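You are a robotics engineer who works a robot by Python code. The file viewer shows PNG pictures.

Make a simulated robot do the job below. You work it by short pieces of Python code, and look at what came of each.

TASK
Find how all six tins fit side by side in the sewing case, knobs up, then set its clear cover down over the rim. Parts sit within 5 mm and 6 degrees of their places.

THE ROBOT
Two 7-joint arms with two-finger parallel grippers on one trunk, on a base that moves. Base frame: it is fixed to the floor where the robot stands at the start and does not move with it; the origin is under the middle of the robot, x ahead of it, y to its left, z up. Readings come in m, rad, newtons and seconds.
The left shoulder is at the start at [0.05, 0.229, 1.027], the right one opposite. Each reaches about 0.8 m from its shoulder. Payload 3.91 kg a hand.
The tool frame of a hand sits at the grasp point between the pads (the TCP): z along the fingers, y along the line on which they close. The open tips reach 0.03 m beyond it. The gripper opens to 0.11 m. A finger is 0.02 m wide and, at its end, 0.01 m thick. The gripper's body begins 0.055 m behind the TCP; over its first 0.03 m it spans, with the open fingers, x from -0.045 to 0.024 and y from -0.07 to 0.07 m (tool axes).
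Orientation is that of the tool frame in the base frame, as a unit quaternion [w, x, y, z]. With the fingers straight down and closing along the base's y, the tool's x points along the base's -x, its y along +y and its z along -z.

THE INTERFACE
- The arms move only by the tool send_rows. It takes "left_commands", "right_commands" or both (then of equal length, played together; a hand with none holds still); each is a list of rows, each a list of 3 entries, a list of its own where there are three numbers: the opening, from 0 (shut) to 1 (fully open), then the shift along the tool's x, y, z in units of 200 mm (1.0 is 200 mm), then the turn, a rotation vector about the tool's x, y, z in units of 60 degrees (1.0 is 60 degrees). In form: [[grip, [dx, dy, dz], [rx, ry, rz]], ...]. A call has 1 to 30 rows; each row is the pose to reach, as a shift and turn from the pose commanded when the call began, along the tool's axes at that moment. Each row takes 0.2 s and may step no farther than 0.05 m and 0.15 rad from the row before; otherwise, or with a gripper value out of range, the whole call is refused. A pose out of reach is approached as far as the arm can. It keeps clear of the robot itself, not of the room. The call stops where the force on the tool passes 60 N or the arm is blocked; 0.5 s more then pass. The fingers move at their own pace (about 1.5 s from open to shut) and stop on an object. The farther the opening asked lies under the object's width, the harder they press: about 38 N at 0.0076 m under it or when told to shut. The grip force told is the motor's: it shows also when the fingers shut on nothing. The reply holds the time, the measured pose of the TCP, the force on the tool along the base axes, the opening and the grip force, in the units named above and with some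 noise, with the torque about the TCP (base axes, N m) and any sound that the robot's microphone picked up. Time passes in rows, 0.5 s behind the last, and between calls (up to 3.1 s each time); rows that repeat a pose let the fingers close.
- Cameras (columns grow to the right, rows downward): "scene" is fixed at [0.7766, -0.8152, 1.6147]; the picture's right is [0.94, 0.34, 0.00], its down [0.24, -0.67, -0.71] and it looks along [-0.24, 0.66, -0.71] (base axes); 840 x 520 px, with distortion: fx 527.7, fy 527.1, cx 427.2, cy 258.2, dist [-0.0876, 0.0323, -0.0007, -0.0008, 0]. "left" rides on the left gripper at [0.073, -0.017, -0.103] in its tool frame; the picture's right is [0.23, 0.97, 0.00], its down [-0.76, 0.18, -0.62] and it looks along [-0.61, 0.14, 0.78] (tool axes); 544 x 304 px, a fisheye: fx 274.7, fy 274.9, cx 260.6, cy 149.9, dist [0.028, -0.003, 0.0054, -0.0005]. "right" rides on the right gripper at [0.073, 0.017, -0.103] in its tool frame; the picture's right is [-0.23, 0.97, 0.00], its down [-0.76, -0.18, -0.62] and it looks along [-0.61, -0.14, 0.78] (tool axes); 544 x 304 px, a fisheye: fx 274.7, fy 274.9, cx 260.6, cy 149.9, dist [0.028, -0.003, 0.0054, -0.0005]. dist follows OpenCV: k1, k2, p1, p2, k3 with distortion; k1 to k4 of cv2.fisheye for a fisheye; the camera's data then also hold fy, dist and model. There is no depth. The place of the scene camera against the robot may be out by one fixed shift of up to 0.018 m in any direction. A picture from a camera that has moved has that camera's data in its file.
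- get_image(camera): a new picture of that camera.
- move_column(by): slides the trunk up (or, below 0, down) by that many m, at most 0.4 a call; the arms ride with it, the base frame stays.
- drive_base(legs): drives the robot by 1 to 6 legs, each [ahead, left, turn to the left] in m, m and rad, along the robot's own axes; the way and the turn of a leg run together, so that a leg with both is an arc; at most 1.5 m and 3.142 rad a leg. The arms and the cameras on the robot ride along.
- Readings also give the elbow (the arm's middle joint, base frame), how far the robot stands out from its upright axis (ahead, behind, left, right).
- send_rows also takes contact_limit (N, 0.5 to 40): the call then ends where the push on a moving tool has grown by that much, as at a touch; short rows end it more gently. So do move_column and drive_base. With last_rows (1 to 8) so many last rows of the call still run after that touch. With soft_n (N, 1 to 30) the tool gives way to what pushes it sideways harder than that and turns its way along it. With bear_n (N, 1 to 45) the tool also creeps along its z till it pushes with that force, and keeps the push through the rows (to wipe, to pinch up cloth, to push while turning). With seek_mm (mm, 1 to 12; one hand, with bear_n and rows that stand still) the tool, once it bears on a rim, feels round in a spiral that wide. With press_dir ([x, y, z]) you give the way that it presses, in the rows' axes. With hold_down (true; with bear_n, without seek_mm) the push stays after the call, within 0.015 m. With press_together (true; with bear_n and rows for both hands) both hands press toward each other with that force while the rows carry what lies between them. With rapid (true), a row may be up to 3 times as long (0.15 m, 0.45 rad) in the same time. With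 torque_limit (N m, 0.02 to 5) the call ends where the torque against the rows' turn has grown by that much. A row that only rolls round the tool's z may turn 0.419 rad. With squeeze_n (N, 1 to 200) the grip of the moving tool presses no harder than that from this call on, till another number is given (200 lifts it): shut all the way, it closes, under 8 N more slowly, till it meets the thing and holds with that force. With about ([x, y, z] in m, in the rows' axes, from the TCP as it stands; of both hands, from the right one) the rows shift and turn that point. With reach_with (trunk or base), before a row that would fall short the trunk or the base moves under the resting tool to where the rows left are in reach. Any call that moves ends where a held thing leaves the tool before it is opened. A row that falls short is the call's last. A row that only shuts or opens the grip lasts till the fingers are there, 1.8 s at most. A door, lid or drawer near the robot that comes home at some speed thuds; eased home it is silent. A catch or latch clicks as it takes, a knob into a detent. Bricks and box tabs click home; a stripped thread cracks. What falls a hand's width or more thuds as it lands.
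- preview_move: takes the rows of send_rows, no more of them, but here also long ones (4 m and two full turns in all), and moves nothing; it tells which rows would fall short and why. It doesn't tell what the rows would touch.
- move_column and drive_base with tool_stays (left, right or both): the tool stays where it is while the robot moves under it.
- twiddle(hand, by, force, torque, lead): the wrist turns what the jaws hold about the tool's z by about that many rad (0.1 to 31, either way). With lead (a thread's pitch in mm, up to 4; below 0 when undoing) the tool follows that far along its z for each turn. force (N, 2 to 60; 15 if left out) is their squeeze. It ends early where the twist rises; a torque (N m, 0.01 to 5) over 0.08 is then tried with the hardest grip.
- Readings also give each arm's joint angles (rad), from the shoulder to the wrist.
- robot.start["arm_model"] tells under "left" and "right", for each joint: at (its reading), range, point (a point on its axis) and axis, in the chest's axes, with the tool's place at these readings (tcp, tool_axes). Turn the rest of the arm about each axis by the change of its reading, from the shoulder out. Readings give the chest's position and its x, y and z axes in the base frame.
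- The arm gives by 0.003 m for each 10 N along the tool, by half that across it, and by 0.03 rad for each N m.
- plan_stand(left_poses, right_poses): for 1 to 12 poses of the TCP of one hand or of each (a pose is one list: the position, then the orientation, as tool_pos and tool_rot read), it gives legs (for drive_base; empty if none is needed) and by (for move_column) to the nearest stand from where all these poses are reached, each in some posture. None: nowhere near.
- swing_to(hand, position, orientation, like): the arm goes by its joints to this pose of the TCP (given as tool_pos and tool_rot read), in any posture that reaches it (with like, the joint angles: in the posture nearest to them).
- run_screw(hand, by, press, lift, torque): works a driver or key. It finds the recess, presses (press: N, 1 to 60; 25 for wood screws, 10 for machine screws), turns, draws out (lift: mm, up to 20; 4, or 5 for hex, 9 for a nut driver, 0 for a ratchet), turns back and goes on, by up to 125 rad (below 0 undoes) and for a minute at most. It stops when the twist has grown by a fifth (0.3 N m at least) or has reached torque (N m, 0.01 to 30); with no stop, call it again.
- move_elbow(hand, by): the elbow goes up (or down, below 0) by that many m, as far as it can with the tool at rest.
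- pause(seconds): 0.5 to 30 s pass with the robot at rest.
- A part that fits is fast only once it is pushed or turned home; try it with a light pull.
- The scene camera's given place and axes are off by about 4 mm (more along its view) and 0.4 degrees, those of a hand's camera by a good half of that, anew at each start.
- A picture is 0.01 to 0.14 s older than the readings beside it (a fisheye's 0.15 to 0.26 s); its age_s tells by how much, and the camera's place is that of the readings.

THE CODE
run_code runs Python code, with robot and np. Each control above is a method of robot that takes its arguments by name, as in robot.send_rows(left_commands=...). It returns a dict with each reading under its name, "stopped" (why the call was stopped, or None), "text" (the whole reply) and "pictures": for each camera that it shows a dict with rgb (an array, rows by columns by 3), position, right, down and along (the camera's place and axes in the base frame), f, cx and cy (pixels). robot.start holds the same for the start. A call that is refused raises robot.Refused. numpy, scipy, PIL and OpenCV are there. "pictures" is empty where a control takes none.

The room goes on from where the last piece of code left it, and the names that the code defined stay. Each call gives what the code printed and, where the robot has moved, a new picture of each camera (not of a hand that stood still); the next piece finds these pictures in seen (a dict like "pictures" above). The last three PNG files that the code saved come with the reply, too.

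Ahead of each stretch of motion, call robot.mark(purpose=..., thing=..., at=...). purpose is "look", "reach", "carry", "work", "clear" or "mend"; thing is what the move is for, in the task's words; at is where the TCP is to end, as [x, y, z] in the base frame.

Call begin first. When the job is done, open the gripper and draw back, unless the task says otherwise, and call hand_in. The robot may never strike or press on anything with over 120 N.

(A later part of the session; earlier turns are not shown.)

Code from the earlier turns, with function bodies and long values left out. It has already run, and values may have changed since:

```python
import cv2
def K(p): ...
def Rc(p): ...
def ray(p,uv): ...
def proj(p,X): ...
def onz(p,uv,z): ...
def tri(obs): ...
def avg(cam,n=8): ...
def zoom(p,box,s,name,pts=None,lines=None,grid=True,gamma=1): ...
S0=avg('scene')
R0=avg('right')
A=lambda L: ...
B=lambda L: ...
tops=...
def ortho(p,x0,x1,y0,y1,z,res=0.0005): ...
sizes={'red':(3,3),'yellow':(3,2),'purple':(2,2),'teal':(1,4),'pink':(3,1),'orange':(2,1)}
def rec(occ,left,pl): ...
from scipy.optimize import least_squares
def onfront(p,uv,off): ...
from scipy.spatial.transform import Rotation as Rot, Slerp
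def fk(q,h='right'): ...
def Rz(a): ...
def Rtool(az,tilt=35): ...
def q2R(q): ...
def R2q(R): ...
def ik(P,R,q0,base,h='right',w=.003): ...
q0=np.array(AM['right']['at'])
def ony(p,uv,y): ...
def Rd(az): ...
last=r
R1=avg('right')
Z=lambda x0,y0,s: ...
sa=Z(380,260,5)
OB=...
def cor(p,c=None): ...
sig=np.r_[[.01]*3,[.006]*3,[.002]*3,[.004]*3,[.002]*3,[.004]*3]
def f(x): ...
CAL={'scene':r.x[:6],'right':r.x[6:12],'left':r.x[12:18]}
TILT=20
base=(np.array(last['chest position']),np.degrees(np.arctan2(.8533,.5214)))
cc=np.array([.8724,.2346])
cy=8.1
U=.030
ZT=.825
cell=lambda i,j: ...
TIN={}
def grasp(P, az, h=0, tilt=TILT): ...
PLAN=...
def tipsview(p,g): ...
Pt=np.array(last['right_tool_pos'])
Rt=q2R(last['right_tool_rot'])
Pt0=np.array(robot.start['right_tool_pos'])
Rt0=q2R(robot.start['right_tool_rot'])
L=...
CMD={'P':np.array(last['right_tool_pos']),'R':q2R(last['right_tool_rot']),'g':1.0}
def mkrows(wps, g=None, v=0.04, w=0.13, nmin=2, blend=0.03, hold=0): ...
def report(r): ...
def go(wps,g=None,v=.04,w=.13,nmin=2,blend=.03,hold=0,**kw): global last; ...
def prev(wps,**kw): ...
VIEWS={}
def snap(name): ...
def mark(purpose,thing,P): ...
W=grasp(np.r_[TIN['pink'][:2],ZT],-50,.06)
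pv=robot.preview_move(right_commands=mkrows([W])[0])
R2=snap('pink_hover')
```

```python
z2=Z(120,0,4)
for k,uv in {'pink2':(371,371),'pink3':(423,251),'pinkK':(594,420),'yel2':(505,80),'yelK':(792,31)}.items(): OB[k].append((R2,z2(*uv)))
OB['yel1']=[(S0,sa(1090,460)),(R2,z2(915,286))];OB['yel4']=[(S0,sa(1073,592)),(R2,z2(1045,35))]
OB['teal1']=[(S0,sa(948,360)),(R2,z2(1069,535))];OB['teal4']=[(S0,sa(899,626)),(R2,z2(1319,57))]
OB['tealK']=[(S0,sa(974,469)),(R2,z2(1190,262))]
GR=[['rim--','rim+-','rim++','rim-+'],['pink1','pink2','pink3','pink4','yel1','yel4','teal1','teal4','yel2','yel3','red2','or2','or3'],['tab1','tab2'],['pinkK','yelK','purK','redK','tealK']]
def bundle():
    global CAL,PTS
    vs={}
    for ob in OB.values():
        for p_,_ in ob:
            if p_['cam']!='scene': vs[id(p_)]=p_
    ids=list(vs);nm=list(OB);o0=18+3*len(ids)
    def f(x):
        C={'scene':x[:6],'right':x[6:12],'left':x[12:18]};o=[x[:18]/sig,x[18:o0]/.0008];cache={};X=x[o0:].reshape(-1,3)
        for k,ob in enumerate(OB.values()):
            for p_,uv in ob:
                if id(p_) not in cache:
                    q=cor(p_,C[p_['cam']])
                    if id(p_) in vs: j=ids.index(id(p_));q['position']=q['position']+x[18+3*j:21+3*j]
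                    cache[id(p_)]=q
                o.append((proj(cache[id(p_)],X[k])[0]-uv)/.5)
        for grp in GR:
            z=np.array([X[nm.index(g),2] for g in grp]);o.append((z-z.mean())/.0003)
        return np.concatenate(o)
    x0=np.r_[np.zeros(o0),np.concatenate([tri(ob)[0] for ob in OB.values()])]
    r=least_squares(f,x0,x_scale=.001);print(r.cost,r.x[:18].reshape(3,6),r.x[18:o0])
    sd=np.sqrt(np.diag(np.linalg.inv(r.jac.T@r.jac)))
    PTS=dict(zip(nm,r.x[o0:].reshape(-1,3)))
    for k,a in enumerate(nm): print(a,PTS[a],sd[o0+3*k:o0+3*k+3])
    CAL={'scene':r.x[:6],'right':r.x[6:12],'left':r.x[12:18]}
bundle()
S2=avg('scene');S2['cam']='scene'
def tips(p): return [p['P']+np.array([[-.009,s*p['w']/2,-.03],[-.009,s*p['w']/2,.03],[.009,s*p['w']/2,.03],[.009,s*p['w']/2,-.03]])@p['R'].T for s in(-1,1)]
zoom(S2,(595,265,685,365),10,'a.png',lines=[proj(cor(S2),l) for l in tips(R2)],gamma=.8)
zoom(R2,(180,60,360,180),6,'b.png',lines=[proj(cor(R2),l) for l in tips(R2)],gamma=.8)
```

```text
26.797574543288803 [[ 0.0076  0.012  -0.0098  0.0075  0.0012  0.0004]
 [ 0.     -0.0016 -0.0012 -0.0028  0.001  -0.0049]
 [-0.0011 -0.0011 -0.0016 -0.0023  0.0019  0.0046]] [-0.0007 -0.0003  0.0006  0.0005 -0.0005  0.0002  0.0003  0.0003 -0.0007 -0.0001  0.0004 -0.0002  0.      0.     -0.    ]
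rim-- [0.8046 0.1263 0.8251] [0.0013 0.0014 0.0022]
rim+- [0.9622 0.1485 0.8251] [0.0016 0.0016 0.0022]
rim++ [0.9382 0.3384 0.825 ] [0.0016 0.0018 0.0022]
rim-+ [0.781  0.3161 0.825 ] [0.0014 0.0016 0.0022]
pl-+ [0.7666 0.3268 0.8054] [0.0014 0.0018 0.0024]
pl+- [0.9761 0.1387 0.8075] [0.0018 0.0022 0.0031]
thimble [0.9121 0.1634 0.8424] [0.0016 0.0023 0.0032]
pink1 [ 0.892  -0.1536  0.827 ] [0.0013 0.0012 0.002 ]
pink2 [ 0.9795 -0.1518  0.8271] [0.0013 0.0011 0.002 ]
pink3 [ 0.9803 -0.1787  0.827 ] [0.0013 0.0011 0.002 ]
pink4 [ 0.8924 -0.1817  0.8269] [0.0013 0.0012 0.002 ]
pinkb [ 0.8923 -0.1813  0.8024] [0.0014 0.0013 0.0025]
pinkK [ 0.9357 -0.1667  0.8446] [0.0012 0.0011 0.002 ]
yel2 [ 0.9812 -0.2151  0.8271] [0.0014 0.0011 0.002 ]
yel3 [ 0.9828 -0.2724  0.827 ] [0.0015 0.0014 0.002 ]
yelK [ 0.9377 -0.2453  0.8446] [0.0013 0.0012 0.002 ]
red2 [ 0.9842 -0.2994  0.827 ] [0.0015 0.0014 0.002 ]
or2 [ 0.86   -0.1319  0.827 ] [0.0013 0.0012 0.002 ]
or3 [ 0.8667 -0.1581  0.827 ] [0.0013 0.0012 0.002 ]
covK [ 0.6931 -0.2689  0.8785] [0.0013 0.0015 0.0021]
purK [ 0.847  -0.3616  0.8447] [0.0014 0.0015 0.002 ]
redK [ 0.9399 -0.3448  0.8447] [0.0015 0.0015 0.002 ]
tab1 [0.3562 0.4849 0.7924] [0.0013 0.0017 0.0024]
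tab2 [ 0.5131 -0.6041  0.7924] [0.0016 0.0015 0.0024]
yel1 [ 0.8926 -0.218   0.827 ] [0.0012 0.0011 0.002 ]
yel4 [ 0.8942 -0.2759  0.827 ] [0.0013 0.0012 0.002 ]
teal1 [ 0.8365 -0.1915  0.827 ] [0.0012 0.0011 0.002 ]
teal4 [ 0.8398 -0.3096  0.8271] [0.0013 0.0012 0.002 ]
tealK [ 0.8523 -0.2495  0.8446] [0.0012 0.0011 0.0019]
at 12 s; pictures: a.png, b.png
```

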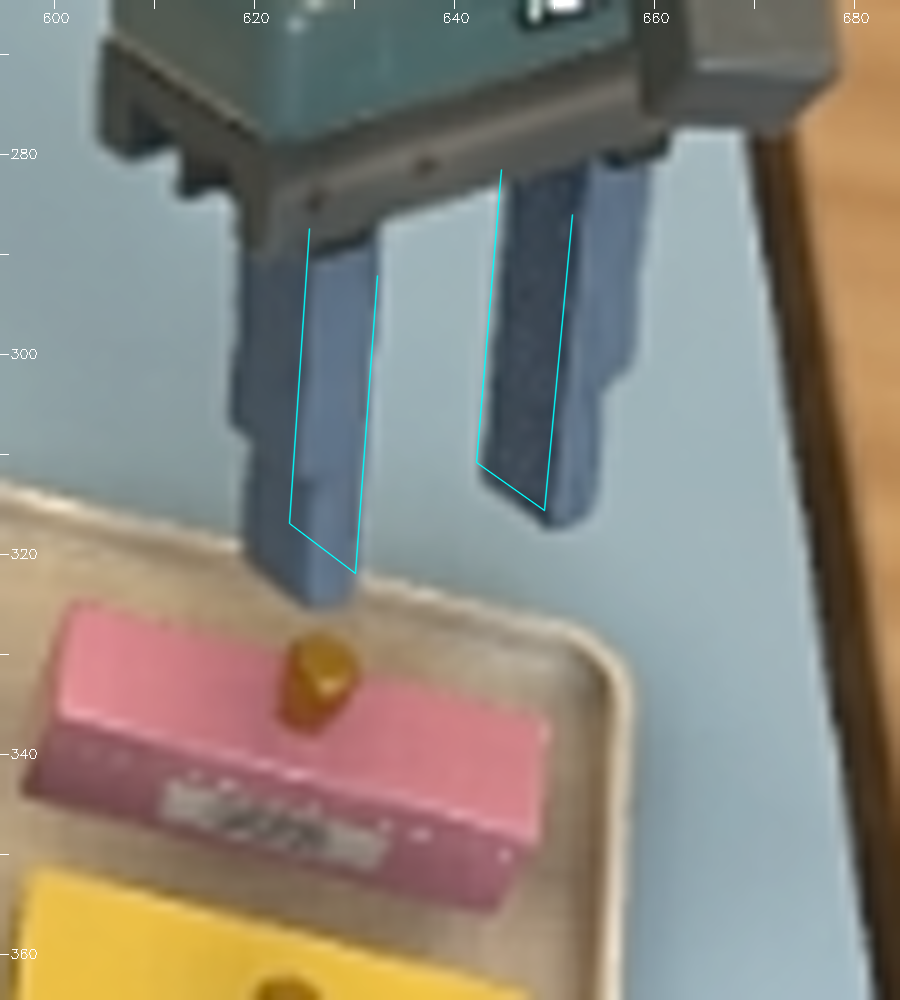

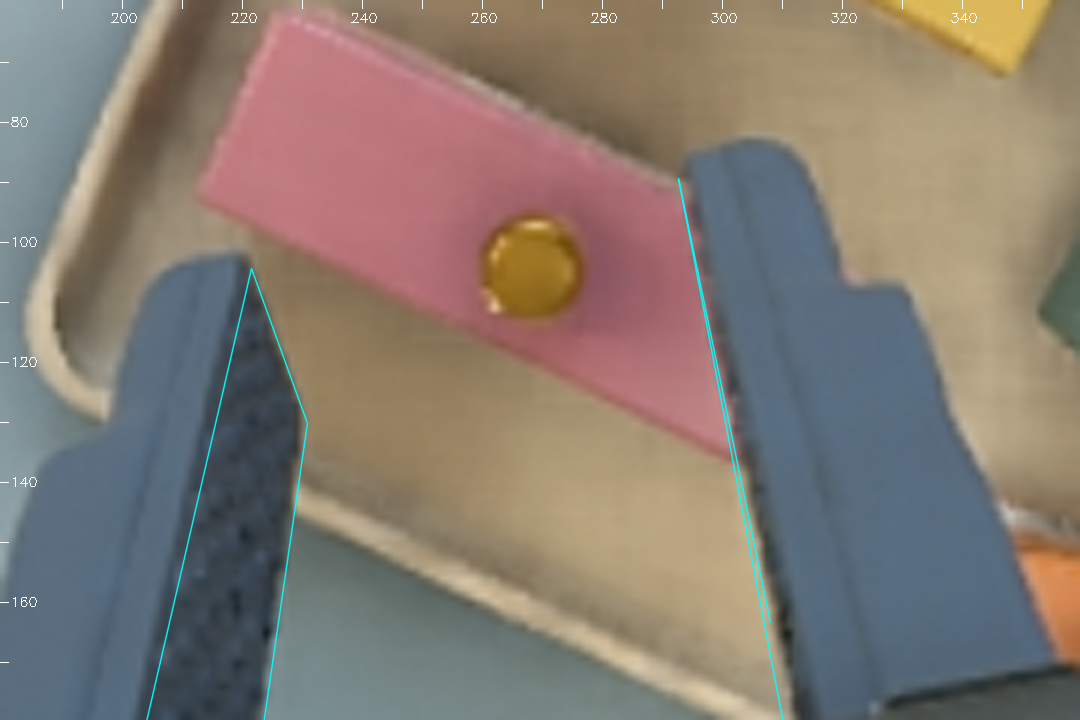

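```python
ZT=.828
for k,v in tops.items():
    P=onz(cor(S0),A(v),.827);TIN[k][:2]=P.mean(0)[:2];print(k,TIN[k])
TIN['pink'][:2]=[.9355,-.1660]
go([grasp(np.r_[TIN['pink'][:2],ZT],-50)],g=.028,v=.025)
R3=snap('pink_pre')
S3=avg('scene');S3['cam']='scene'
zoom(S3,(595,285,675,365),10,'a.png',lines=[proj(cor(S3),l) for l in tips(R3)],gamma=.8)
zoom(R3,(170,40,370,200),6,'b.png',lines=[proj(cor(R3),l) for l in tips(R3)],pts=proj(cor(R3),PTS['pinkK']),gamma=.8)
```

```text
orange [ 0.8349 -0.1532 15.3132]
pink [ 0.9355 -0.1672  1.5008]
teal [ 0.8518 -0.2485  1.5042]
yellow [ 0.9377 -0.245   2.1895]
purple [ 0.8467 -0.3609  1.9008]
red [ 0.9407 -0.3441  1.1604]
t 13.4 stop None P [ 0.931  -0.1609  0.8638] err mm [ 0.2 -0.5  1.1] deg [-0.15  0.13  0.01] F [2.2, -0.7, 2.9] T [-0.06, -0.01, 0.02] w 0.0283 0.0 q [1.602, 0.389, 1.869, 1.372, 1.412, 0.929, 0.18]
["right joints allow a turn about the tool's z of: [2.793, -4.538]", 'stops so far: 1']
cam in tool [ 0.0741  0.0183 -0.1033] in cmd [ 0.0749  0.018  -0.1043]
at 13 s; pictures: scene, right, a.png, b.png
```

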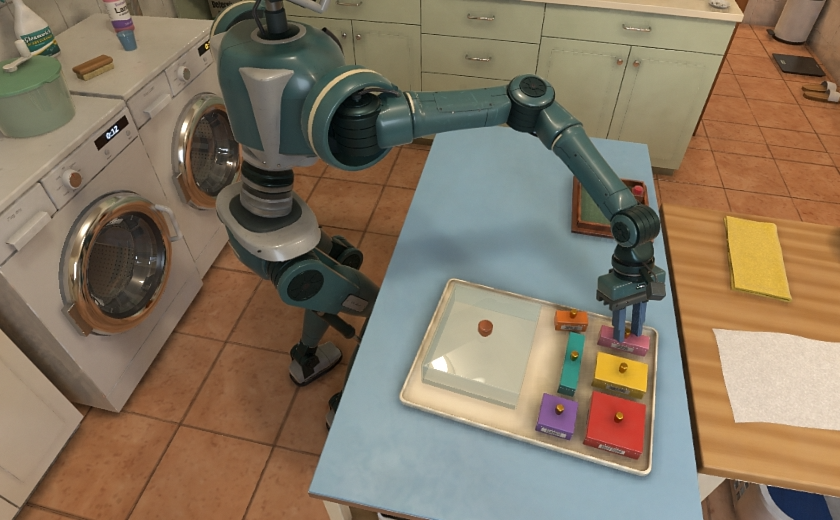

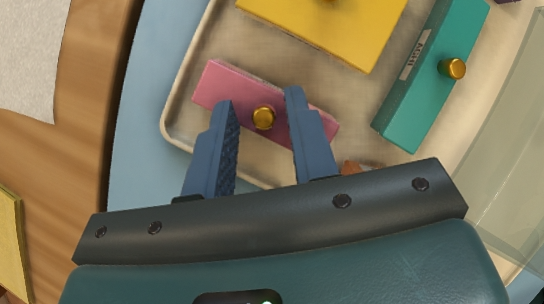

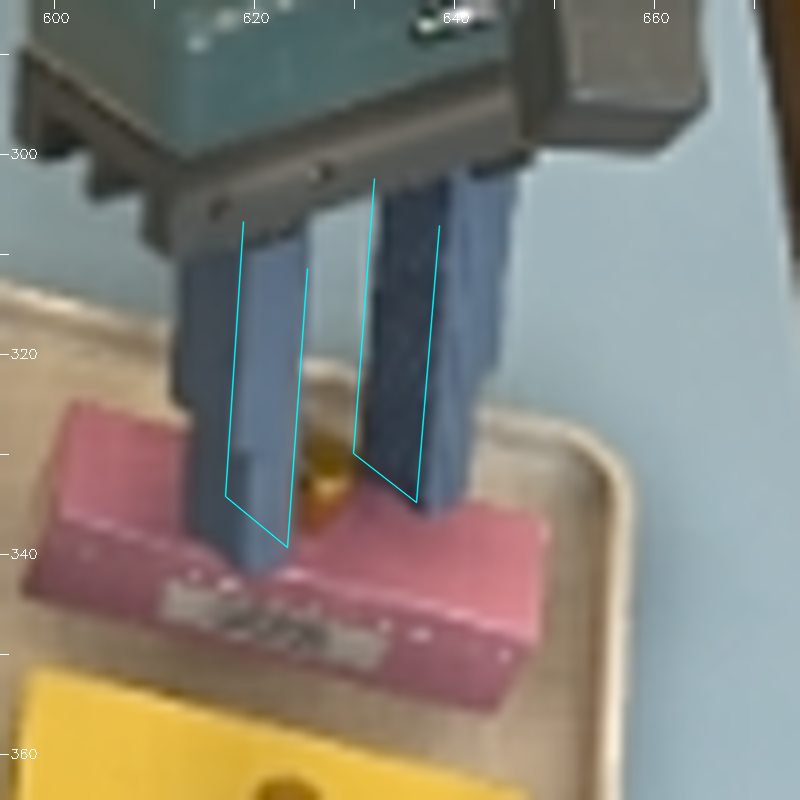

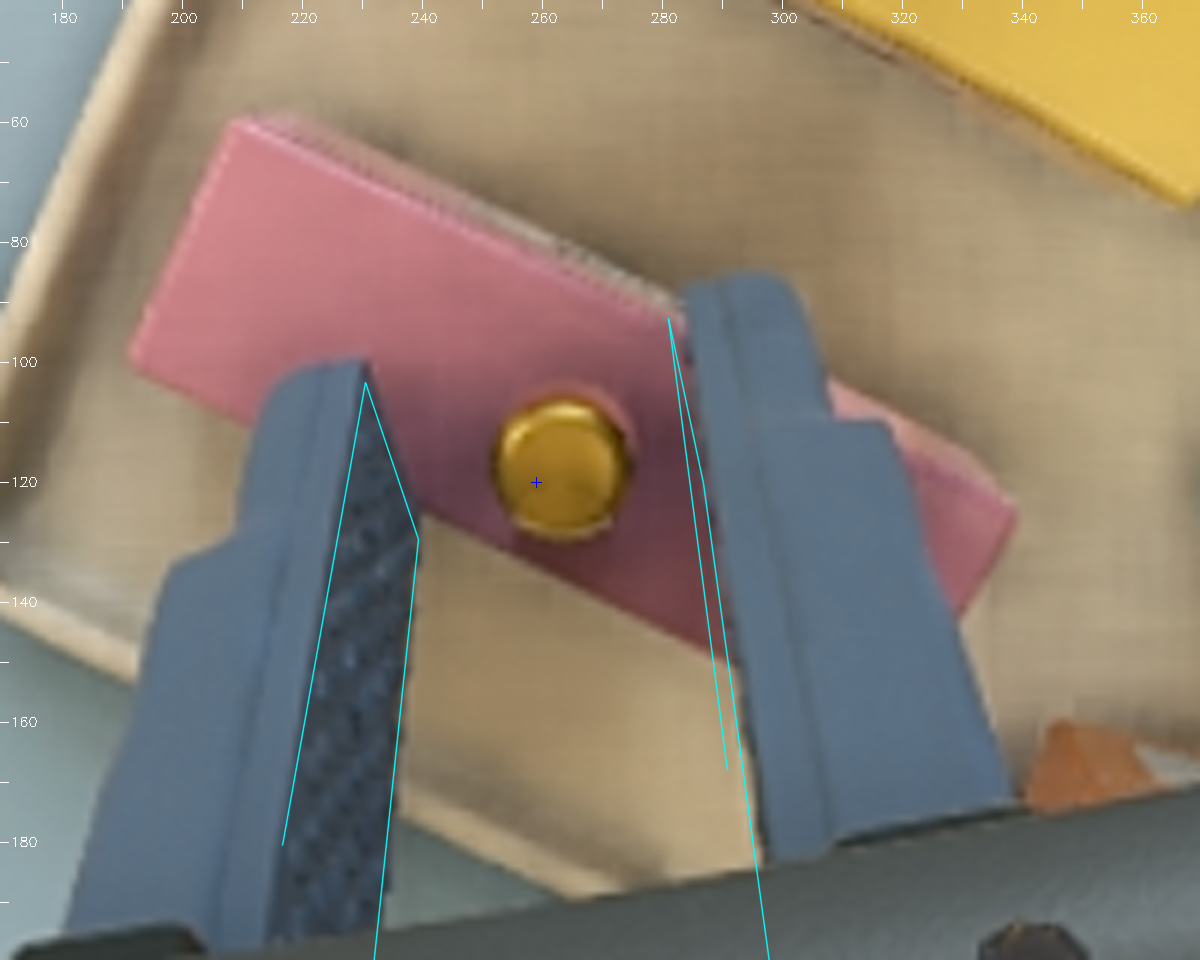

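```python
from scipy.ndimage import map_coordinates
CT=np.array([.073,.017,-.103]);RT=Rc({'right':[-0.2281,0.9736,0.0],'down':[-0.7609,-0.1782,-0.624],'along':[-0.6075,-0.1424,0.7815]})
def toolcam(p,P=None,R=None):
    P=p['Pc'] if P is None else P;R=p['R'] if R is None else R
    q=dict(p);q['position']=P+R@CT;q['right'],q['down'],q['along']=RT@R.T;return q
def handmask(p):
    q=toolcam(p,np.zeros(3),np.eye(3));m=np.zeros((304,544),np.uint8);w=p['w']/2
    cv2.fillPoly(m,[np.array([(55,304),(78,205),(445,148),(482,205),(520,304)])],1)
    for s in(-1,1):
        X=[[x,s*y,z] for z,xx,yy in[(.032,.011,.011),(.004,.013,.016),(-.05,.013,.02)] for x in(-xx,xx) for y in(w-.001,w+yy)]
        cv2.fillConvexPoly(m,cv2.convexHull(proj(q,X).round().astype(np.int32)),1)
    return cv2.dilate(m,np.ones((5,5),np.uint8))
def findedges(p,X,D,rad,mask=None,thr=5):
    uv=proj(p,X);tg=proj(p,X+1e-4*D)-uv;tg/=np.linalg.norm(tg,axis=1)[:,None];nr=np.c_[-tg[:,1],tg[:,0]]
    H,W_=p['rgb'].shape[:2];ok=(uv[:,0]>3)&(uv[:,0]<W_-4)&(uv[:,1]>3)&(uv[:,1]<H-4)
    if mask is not None: ok&=mask[np.clip(uv[:,1].round().astype(int),0,H-1),np.clip(uv[:,0].round().astype(int),0,W_-1)]==0
    s=np.arange(-rad-.75,rad+.76,.125);im=p['rgb'].astype(float);pr=0
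    for a in(-1,0,1):
        Q=uv[:,None]+s[None,:,None]*nr[:,None]+a*tg[:,None]
        pr=pr+np.stack([map_coordinates(im[...,c],[Q[...,1],Q[...,0]],order=1,mode='nearest') for c in range(3)],-1)/3
    g=np.linalg.norm(pr[:,12:]-pr[:,:-12],axis=2)/1.5;ss=s[6:-6];j=g.argmax(1)
    ok&=(g.max(1)>thr)&(j>0)&(j<len(ss)-1)
    return uv+ss[j][:,None]*nr,nr,ok
def rect(a,b,z=0,sides='0123',c=(0,0)):
    C=np.array([[a/2,-b/2,z],[a/2,b/2,z],[-a/2,b/2,z],[-a/2,-b/2,z]])+[c[0],c[1],0]   # sides: 0 +x, 1 +y, 2 -x, 3 -y
    return [(C[int(i)],C[(int(i)+1)%4]) for i in sides]
def samp(segs,step=.002):
    X=[];D=[];I=[]
    for k,(a,b) in enumerate(segs):
        L=np.linalg.norm(b-a);u=np.arange(.002,L-.0019,step)/L;X+=list(a+u[:,None]*(b-a));D+=[(b-a)/L]*len(u);I+=[k]*len(u)
    return np.array(X),np.array(D),np.array(I)
def posR(x): return Rot.from_rotvec(np.radians([x[4],x[5],0])).as_matrix()@Rz(x[3])
def fit(p,segs,x0,free=(0,1,2,3),rads=(6,3,1.5,1.2),mask=None,thr=5,vb=True):
    X,D,I=samp(segs);x=np.r_[x0,np.zeros(6-len(x0))].astype(float);free=list(free)
    for rad in rads:
        R=posR(x);e,nr,ok=findedges(p,X@R.T+x[:3],D@R.T,rad,mask,thr)
        def f(y):
            z=x.copy();z[free]=y;return ((proj(p,X[ok]@posR(z).T+z[:3])-e[ok])*nr[ok]).sum(1)
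        r=least_squares(f,x[free],loss='cauchy',f_scale=max(.3,rad/5),x_scale=np.array([.001]*3+[1]*3)[free]);x[free]=r.x
    if vb: print('fit',x,'n',ok.sum(),'res',[(int((I[ok]==k).sum()),round(float(np.median(r.fun[I[ok]==k])),2)) for k in range(len(segs)) if (I[ok]==k).any()],'mad',round(float(np.median(abs(r.fun))),2))
    return x
def wire(p,segs,x):
    x=np.r_[x,np.zeros(6-len(x))];return [proj(p,np.linspace(a,b,12)@posR(x).T+x[:3]) for a,b in segs]
dim=lambda k:(sizes[k][0]*U-.002,sizes[k][1]*U-.002)
R3=snap('pink_pre')
for p in (R2,R3):
    q=cor(p);m=handmask(p);L=[];print(p['P'],p['Pc'])
    for k in('pink','yellow','teal'):
        x=fit(q,rect(*dim(k)),[*TIN[k][:2],ZT,TIN[k][2]],mask=m);L+=wire(q,rect(*dim(k)),x)+wire(q,rect(*dim(k),-.025),x)
    zoom(p,(170,0,500,180),5,'a.png' if p is R2 else 'b.png',lines=L)
```

```text
cam in tool [ 0.0741  0.0183 -0.1033] in cmd [ 0.0749  0.018  -0.1043]
[ 0.9328 -0.162   0.9198] [ 0.9326 -0.1608  0.9197]
fit [ 0.933  -0.1706  0.8442  0.5978  0.      0.    ] n 65 res [(12, -0.02), (30, 0.01), (23, 0.03)] mad 0.17
fit [ 0.9376 -0.2458  0.8299  1.6676  0.      0.    ] n 81 res [(7, -0.02), (43, 0.07), (28, -0.04), (3, 0.72)] mad 0.08
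fit [ 0.8515 -0.2506  0.8276  1.6334  0.      0.    ] n 133 res [(54, -0.06), (13, 0.04), (58, -0.06), (8, 0.13)] mad 0.06
[ 0.931  -0.1609  0.8638] [ 0.9308 -0.1604  0.8627]
fit [ 0.9343 -0.1685  0.827   1.5571  0.      0.    ] n 48 res [(13, 0.06), (17, -0.02), (18, -0.04)] mad 0.08
fit [ 0.9386 -0.2459  0.8341  1.4891  0.      0.    ] n 64 res [(41, -0.05), (23, -0.05)] mad 0.18
fit [ 0.8508 -0.2498  0.8257  1.2296  0.      0.    ] n 110 res [(49, -0.04), (9, -0.03), (50, 0.07), (2, -0.39)] mad 0.07
at 13 s; pictures: a.png, b.png
```

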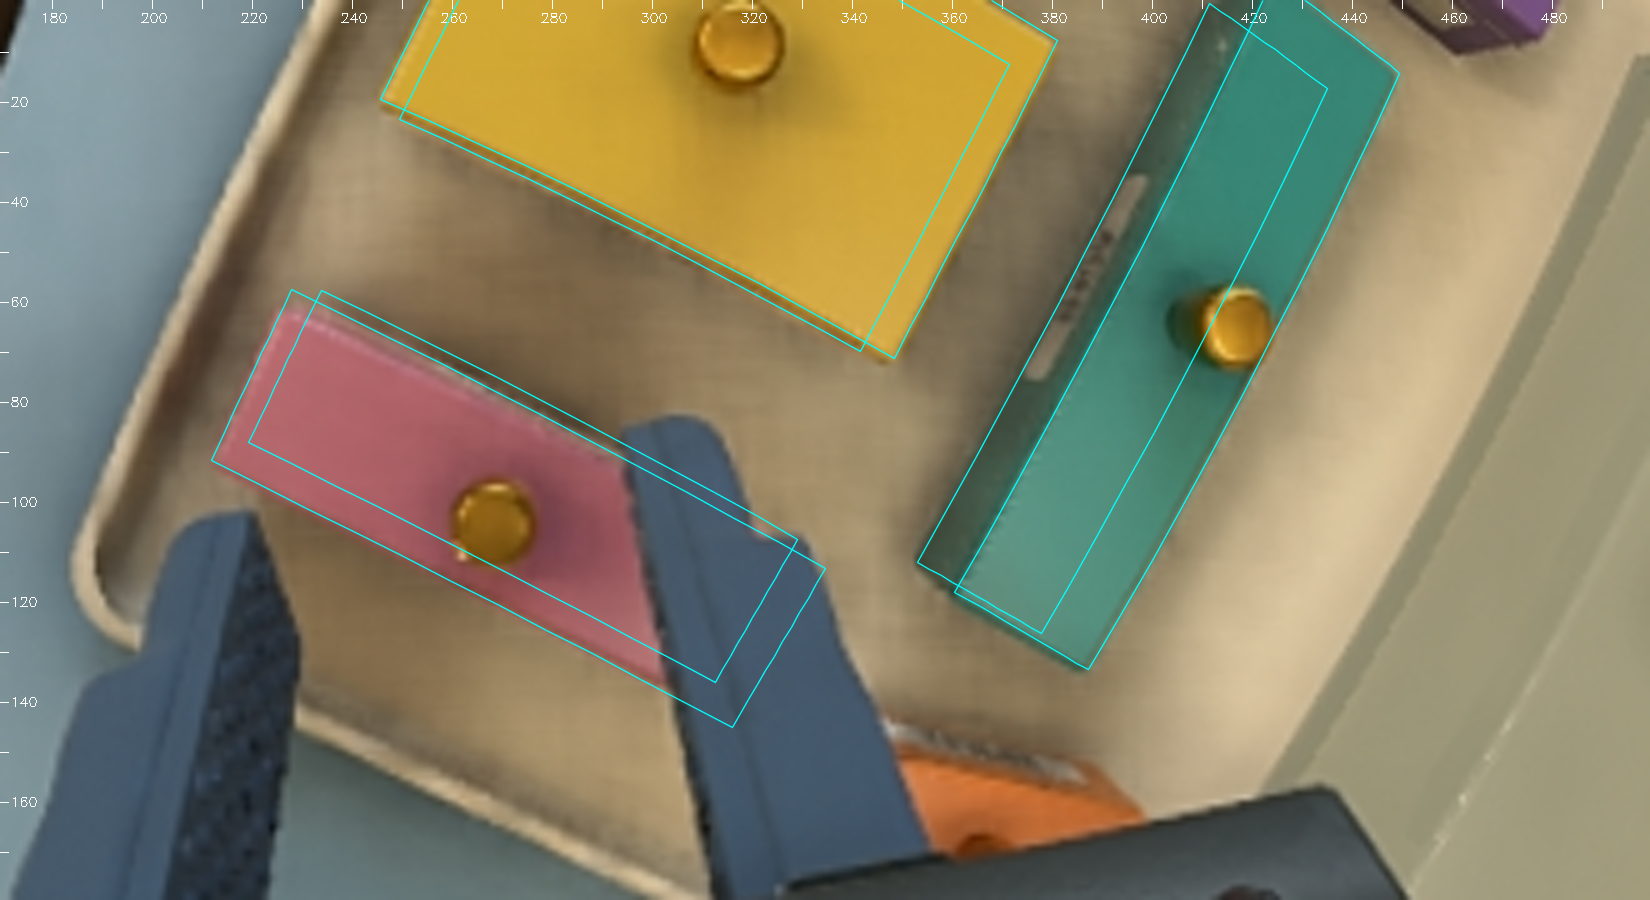

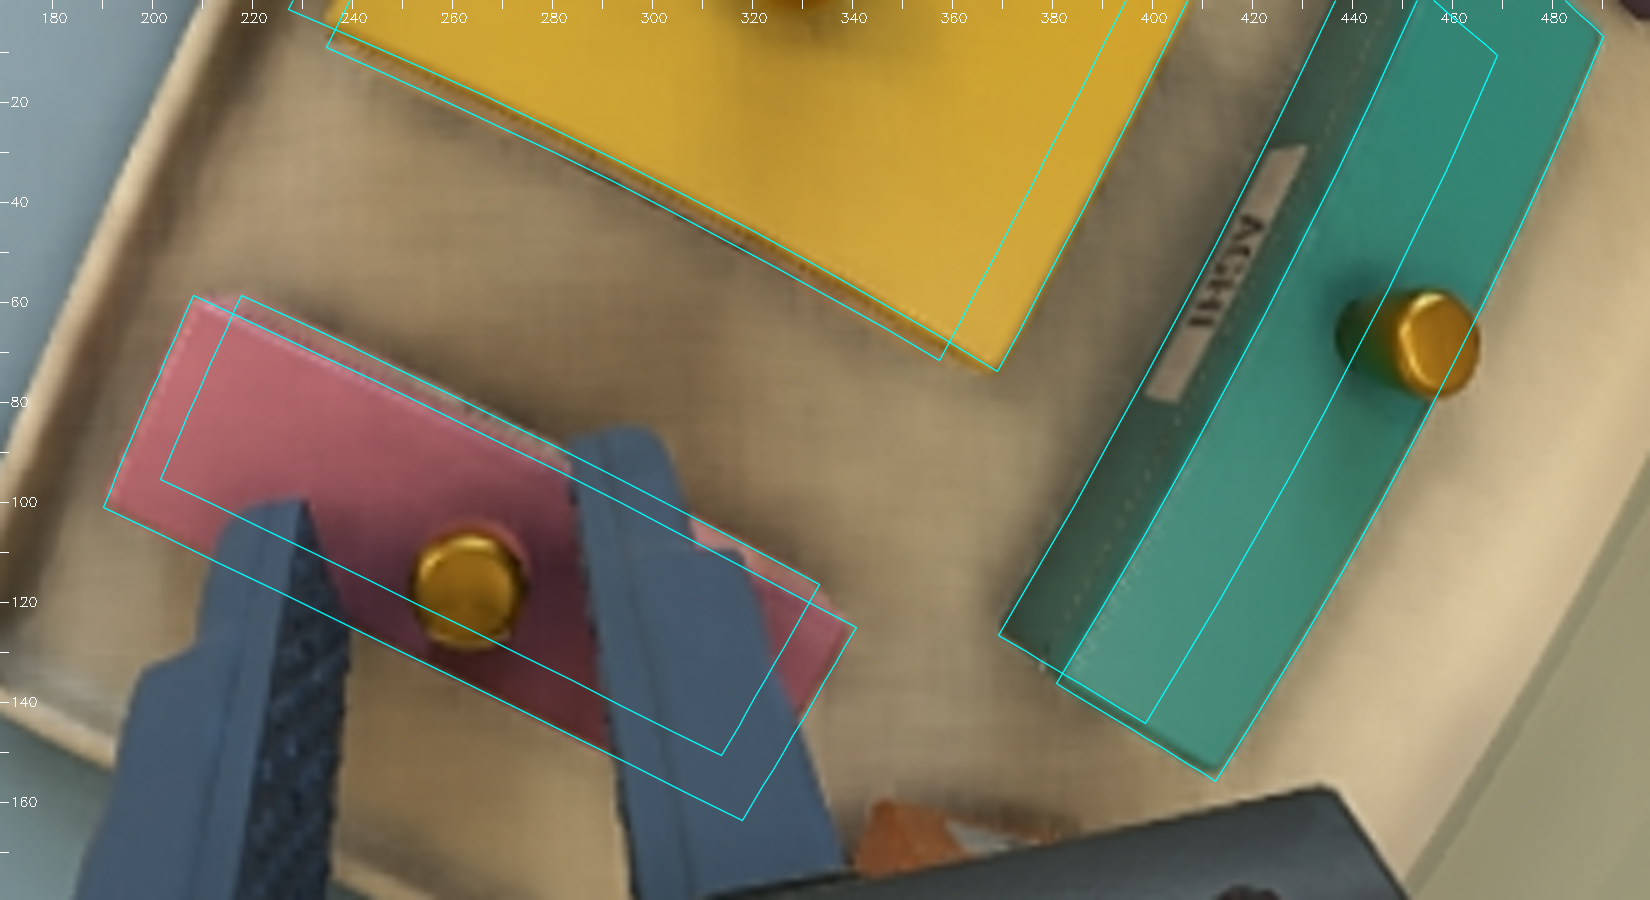

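```python
def grip(wd,dP=(0,0,0),**kw):
    global last
    last=robot.send_rows(right_commands=[[wd/.11,(CMD['R'].T@np.array(dP,float)/.2).tolist(),[0,0,0]]],**kw)
    CMD['g']=wd/.11;CMD['P']=CMD['P']+dP;report(last)
grip(0,(-.0005,-.0004,.001),squeeze_n=25)
R4=snap('pink_grip')
q=cor(R4);x=fit(q,rect(*dim('pink')),[.9343,-.1685,.827,1.5],mask=handmask(R4),rads=(4,2,1.5,1.2))
xt=fit(q,rect(*dim('teal')),[*TIN['teal'][:2],ZT,1.5],mask=handmask(R4))
zoom(R4,(170,40,370,200),7,'a.png',lines=wire(q,rect(*dim('pink')),x))
```

```text
t 14.5 stop None P [ 0.9291 -0.1607  0.8642] err mm [-1.2  0.1  0.5] deg [-0.16 -0.12  0.15] F [0.3, 0.3, 2.5] T [0.01, 0.02, 0.01] w 0.0118 22.0 q [1.604, 0.386, 1.871, 1.381, 1.415, 0.923, 0.175]
["right joints allow a turn about the tool's z of: [2.793, -4.538]", 'stops so far: 1']
cam in tool [ 0.0743  0.0169 -0.1036] in cmd [ 0.0734  0.0177 -0.1046]
fit [ 0.9351 -0.1701  0.8293  1.9399  0.      0.    ] n 47 res [(13, -0.03), (8, 0.0), (26, -0.04)] mad 0.09
fit [ 0.8512 -0.2485  0.8281  1.1321  0.      0.    ] n 110 res [(49, -0.03), (10, -0.03), (50, 0.06), (1, -0.45)] mad 0.07
at 15 s; pictures: scene, right, a.png
```

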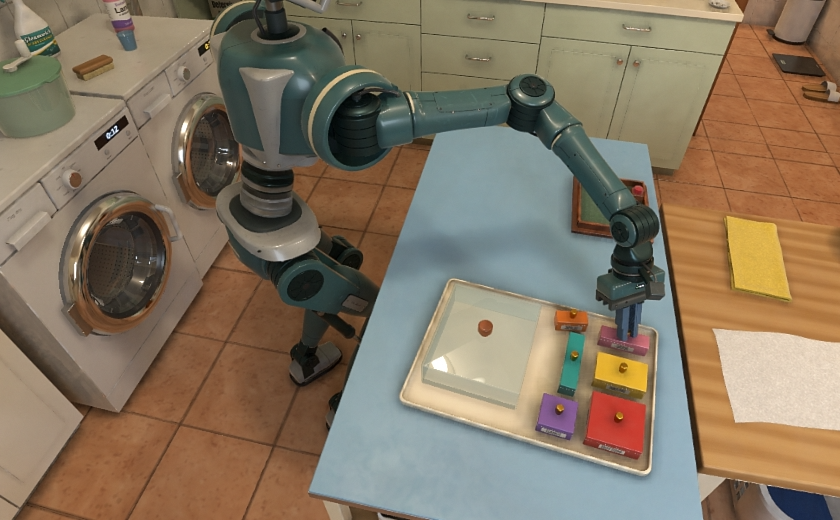

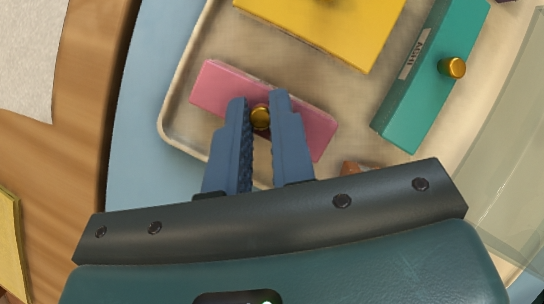

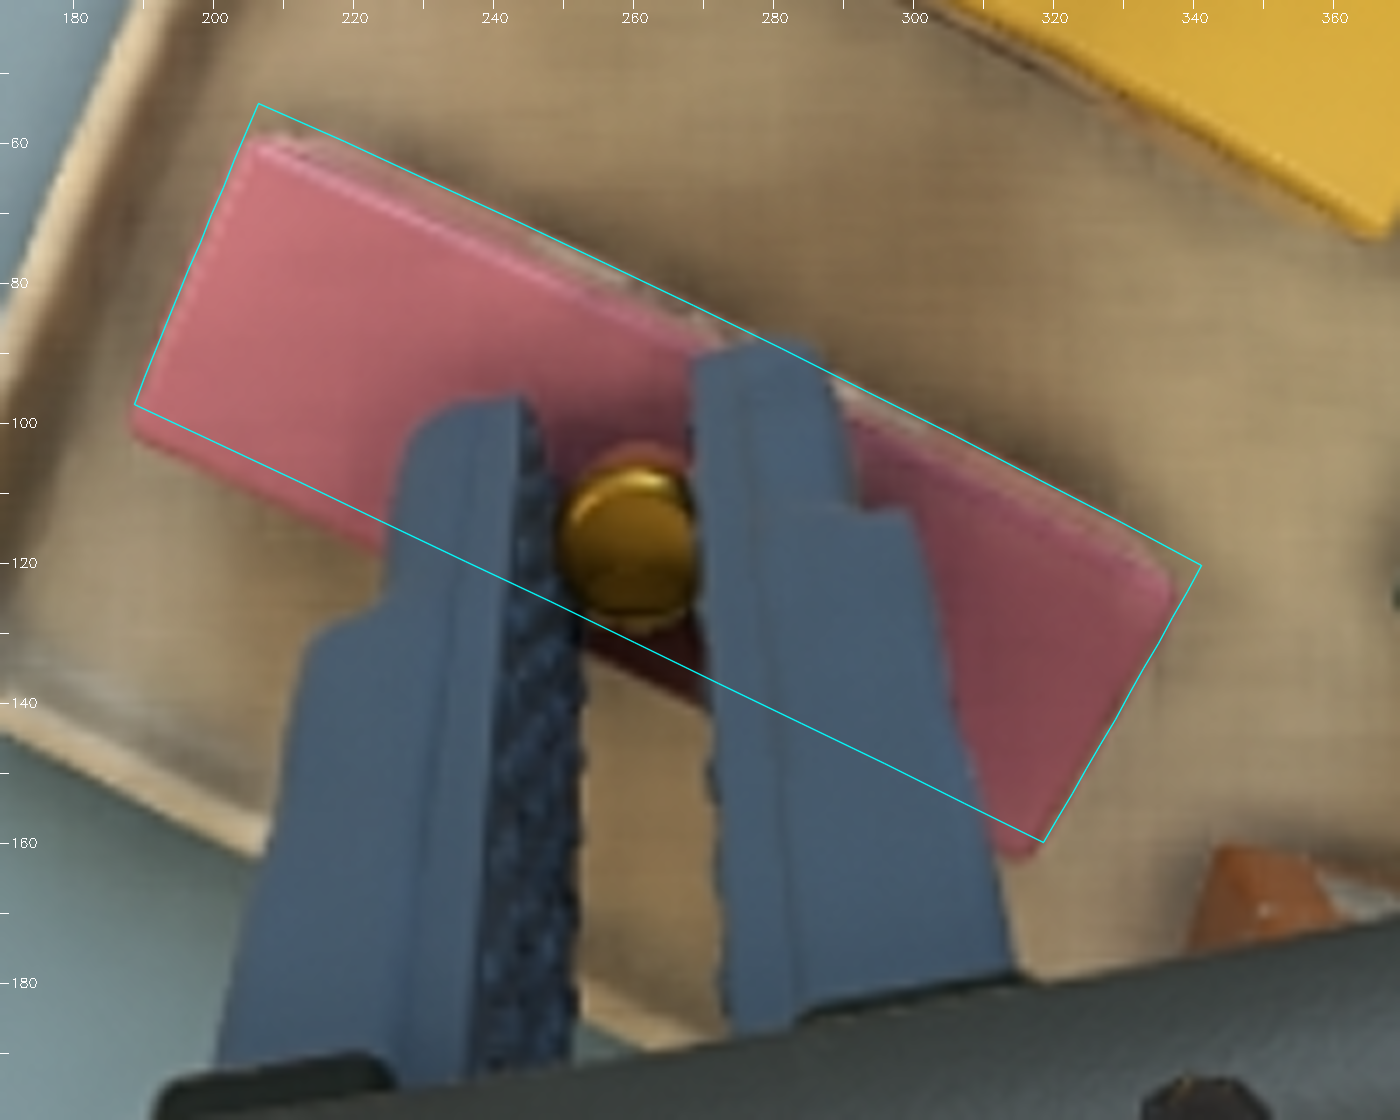

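```python
cc=np.array([.8712,.2315]);cy=8.05
up=lambda W,h:(W[0]+[0,0,h],W[1])
G=(CMD['P'].copy(),CMD['R'].copy())
def moved(G,src,dst):
    # hand pose that takes a thing from src (x,y,yaw) to dst
    Q=Rz(dst[2]-src[2]);return np.r_[dst[:2],0]+Q@(G[0]-np.r_[src[:2],0]),Q@G[1]
W=moved(G,[.9352,-.1668,1.5],[*cell(4,1)[:2],cy+90])
path=[up(G,.07),up(W,.075),up(W,.036)]
pv=robot.preview_move(right_commands=mkrows(path)[0])['text'];print(pv)
if pv.startswith('every'):
    mark('carry','pink tin',W[0]);go(path,blend=.025)
    R5=snap('pink_over');zoom(R5,(130,0,530,230),4,'a.png',gamma=.7)
```

```text
every row is in reach
t 18.5 stop None P [0.9338 0.1901 0.8994] err mm [ 2.3  0.3 -0.3] deg [ 0.07 -0.27 -0.16] F [-0.1, 0.1, -0.6] T [0.02, 0.02, -0.01] w 0.0118 22.3 q [1.742, 0.113, 2.066, 1.033, 1.438, 1.007, -0.948]
["right joints allow a turn about the tool's z of: [3.84, -2.094]", 'stops so far: 1']
cam in tool [ 0.074   0.0167 -0.103 ] in cmd [ 0.0751  0.0179 -0.1025]
at 19 s; pictures: scene, right, a.png
```

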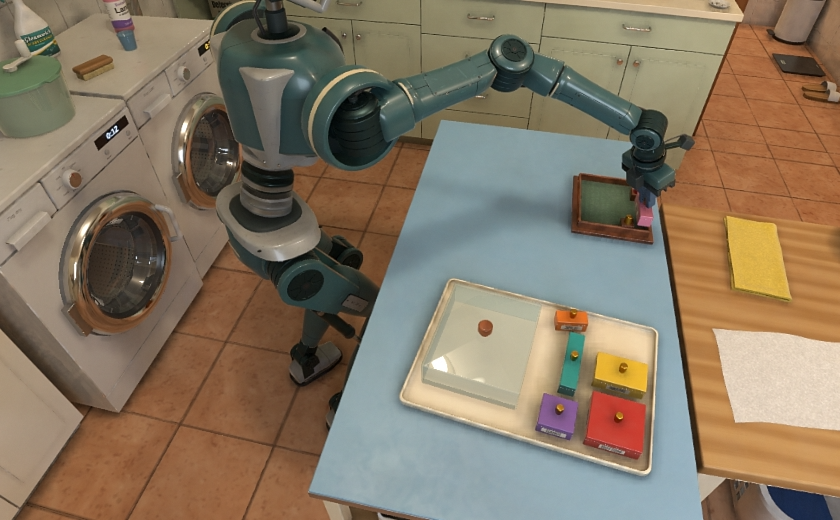

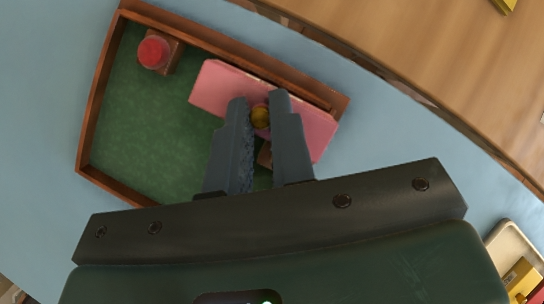

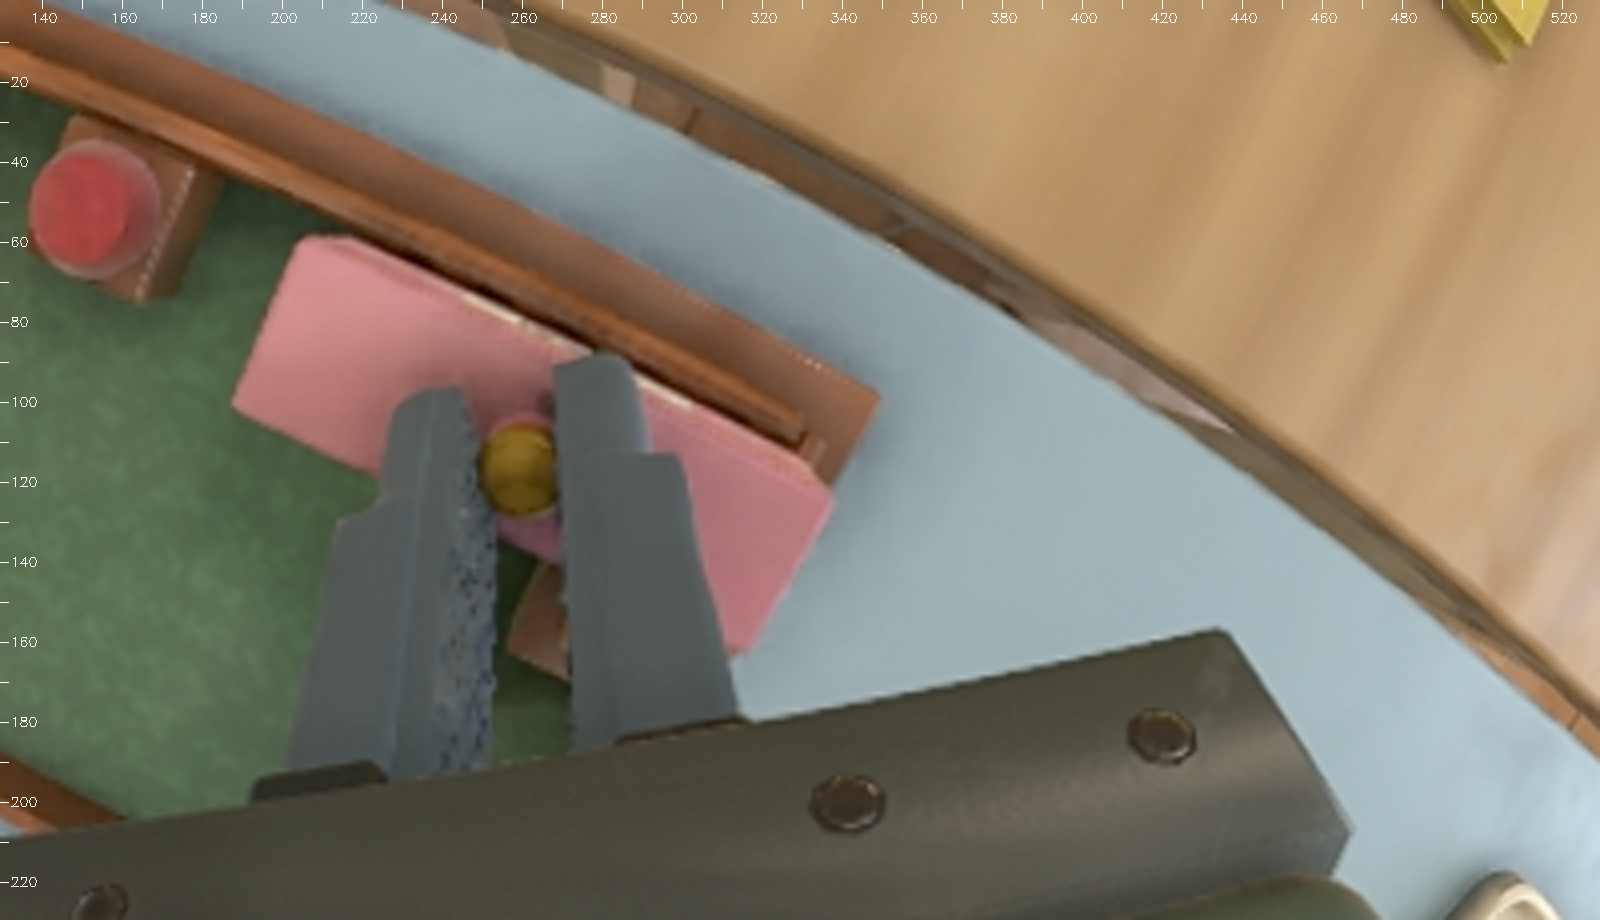

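```python
q=cor(R5)
xc=np.array([*cc,.825,cy])
L=wire(q,rect(.152,.182)+rect(.160,.190)+rect(.184,.214,-.02)+rect(.152,.182,-.02),xc)
zoom(R5,(60,0,370,215),5,'a.png',lines=L,gamma=.6)
zoom(R5,(60,0,210,215),7,'b.png',gamma=.6)
zoom(R5,(240,60,360,180),10,'c.png',gamma=.6)
```

```text
at 19 s; pictures: a.png, b.png, c.png
```

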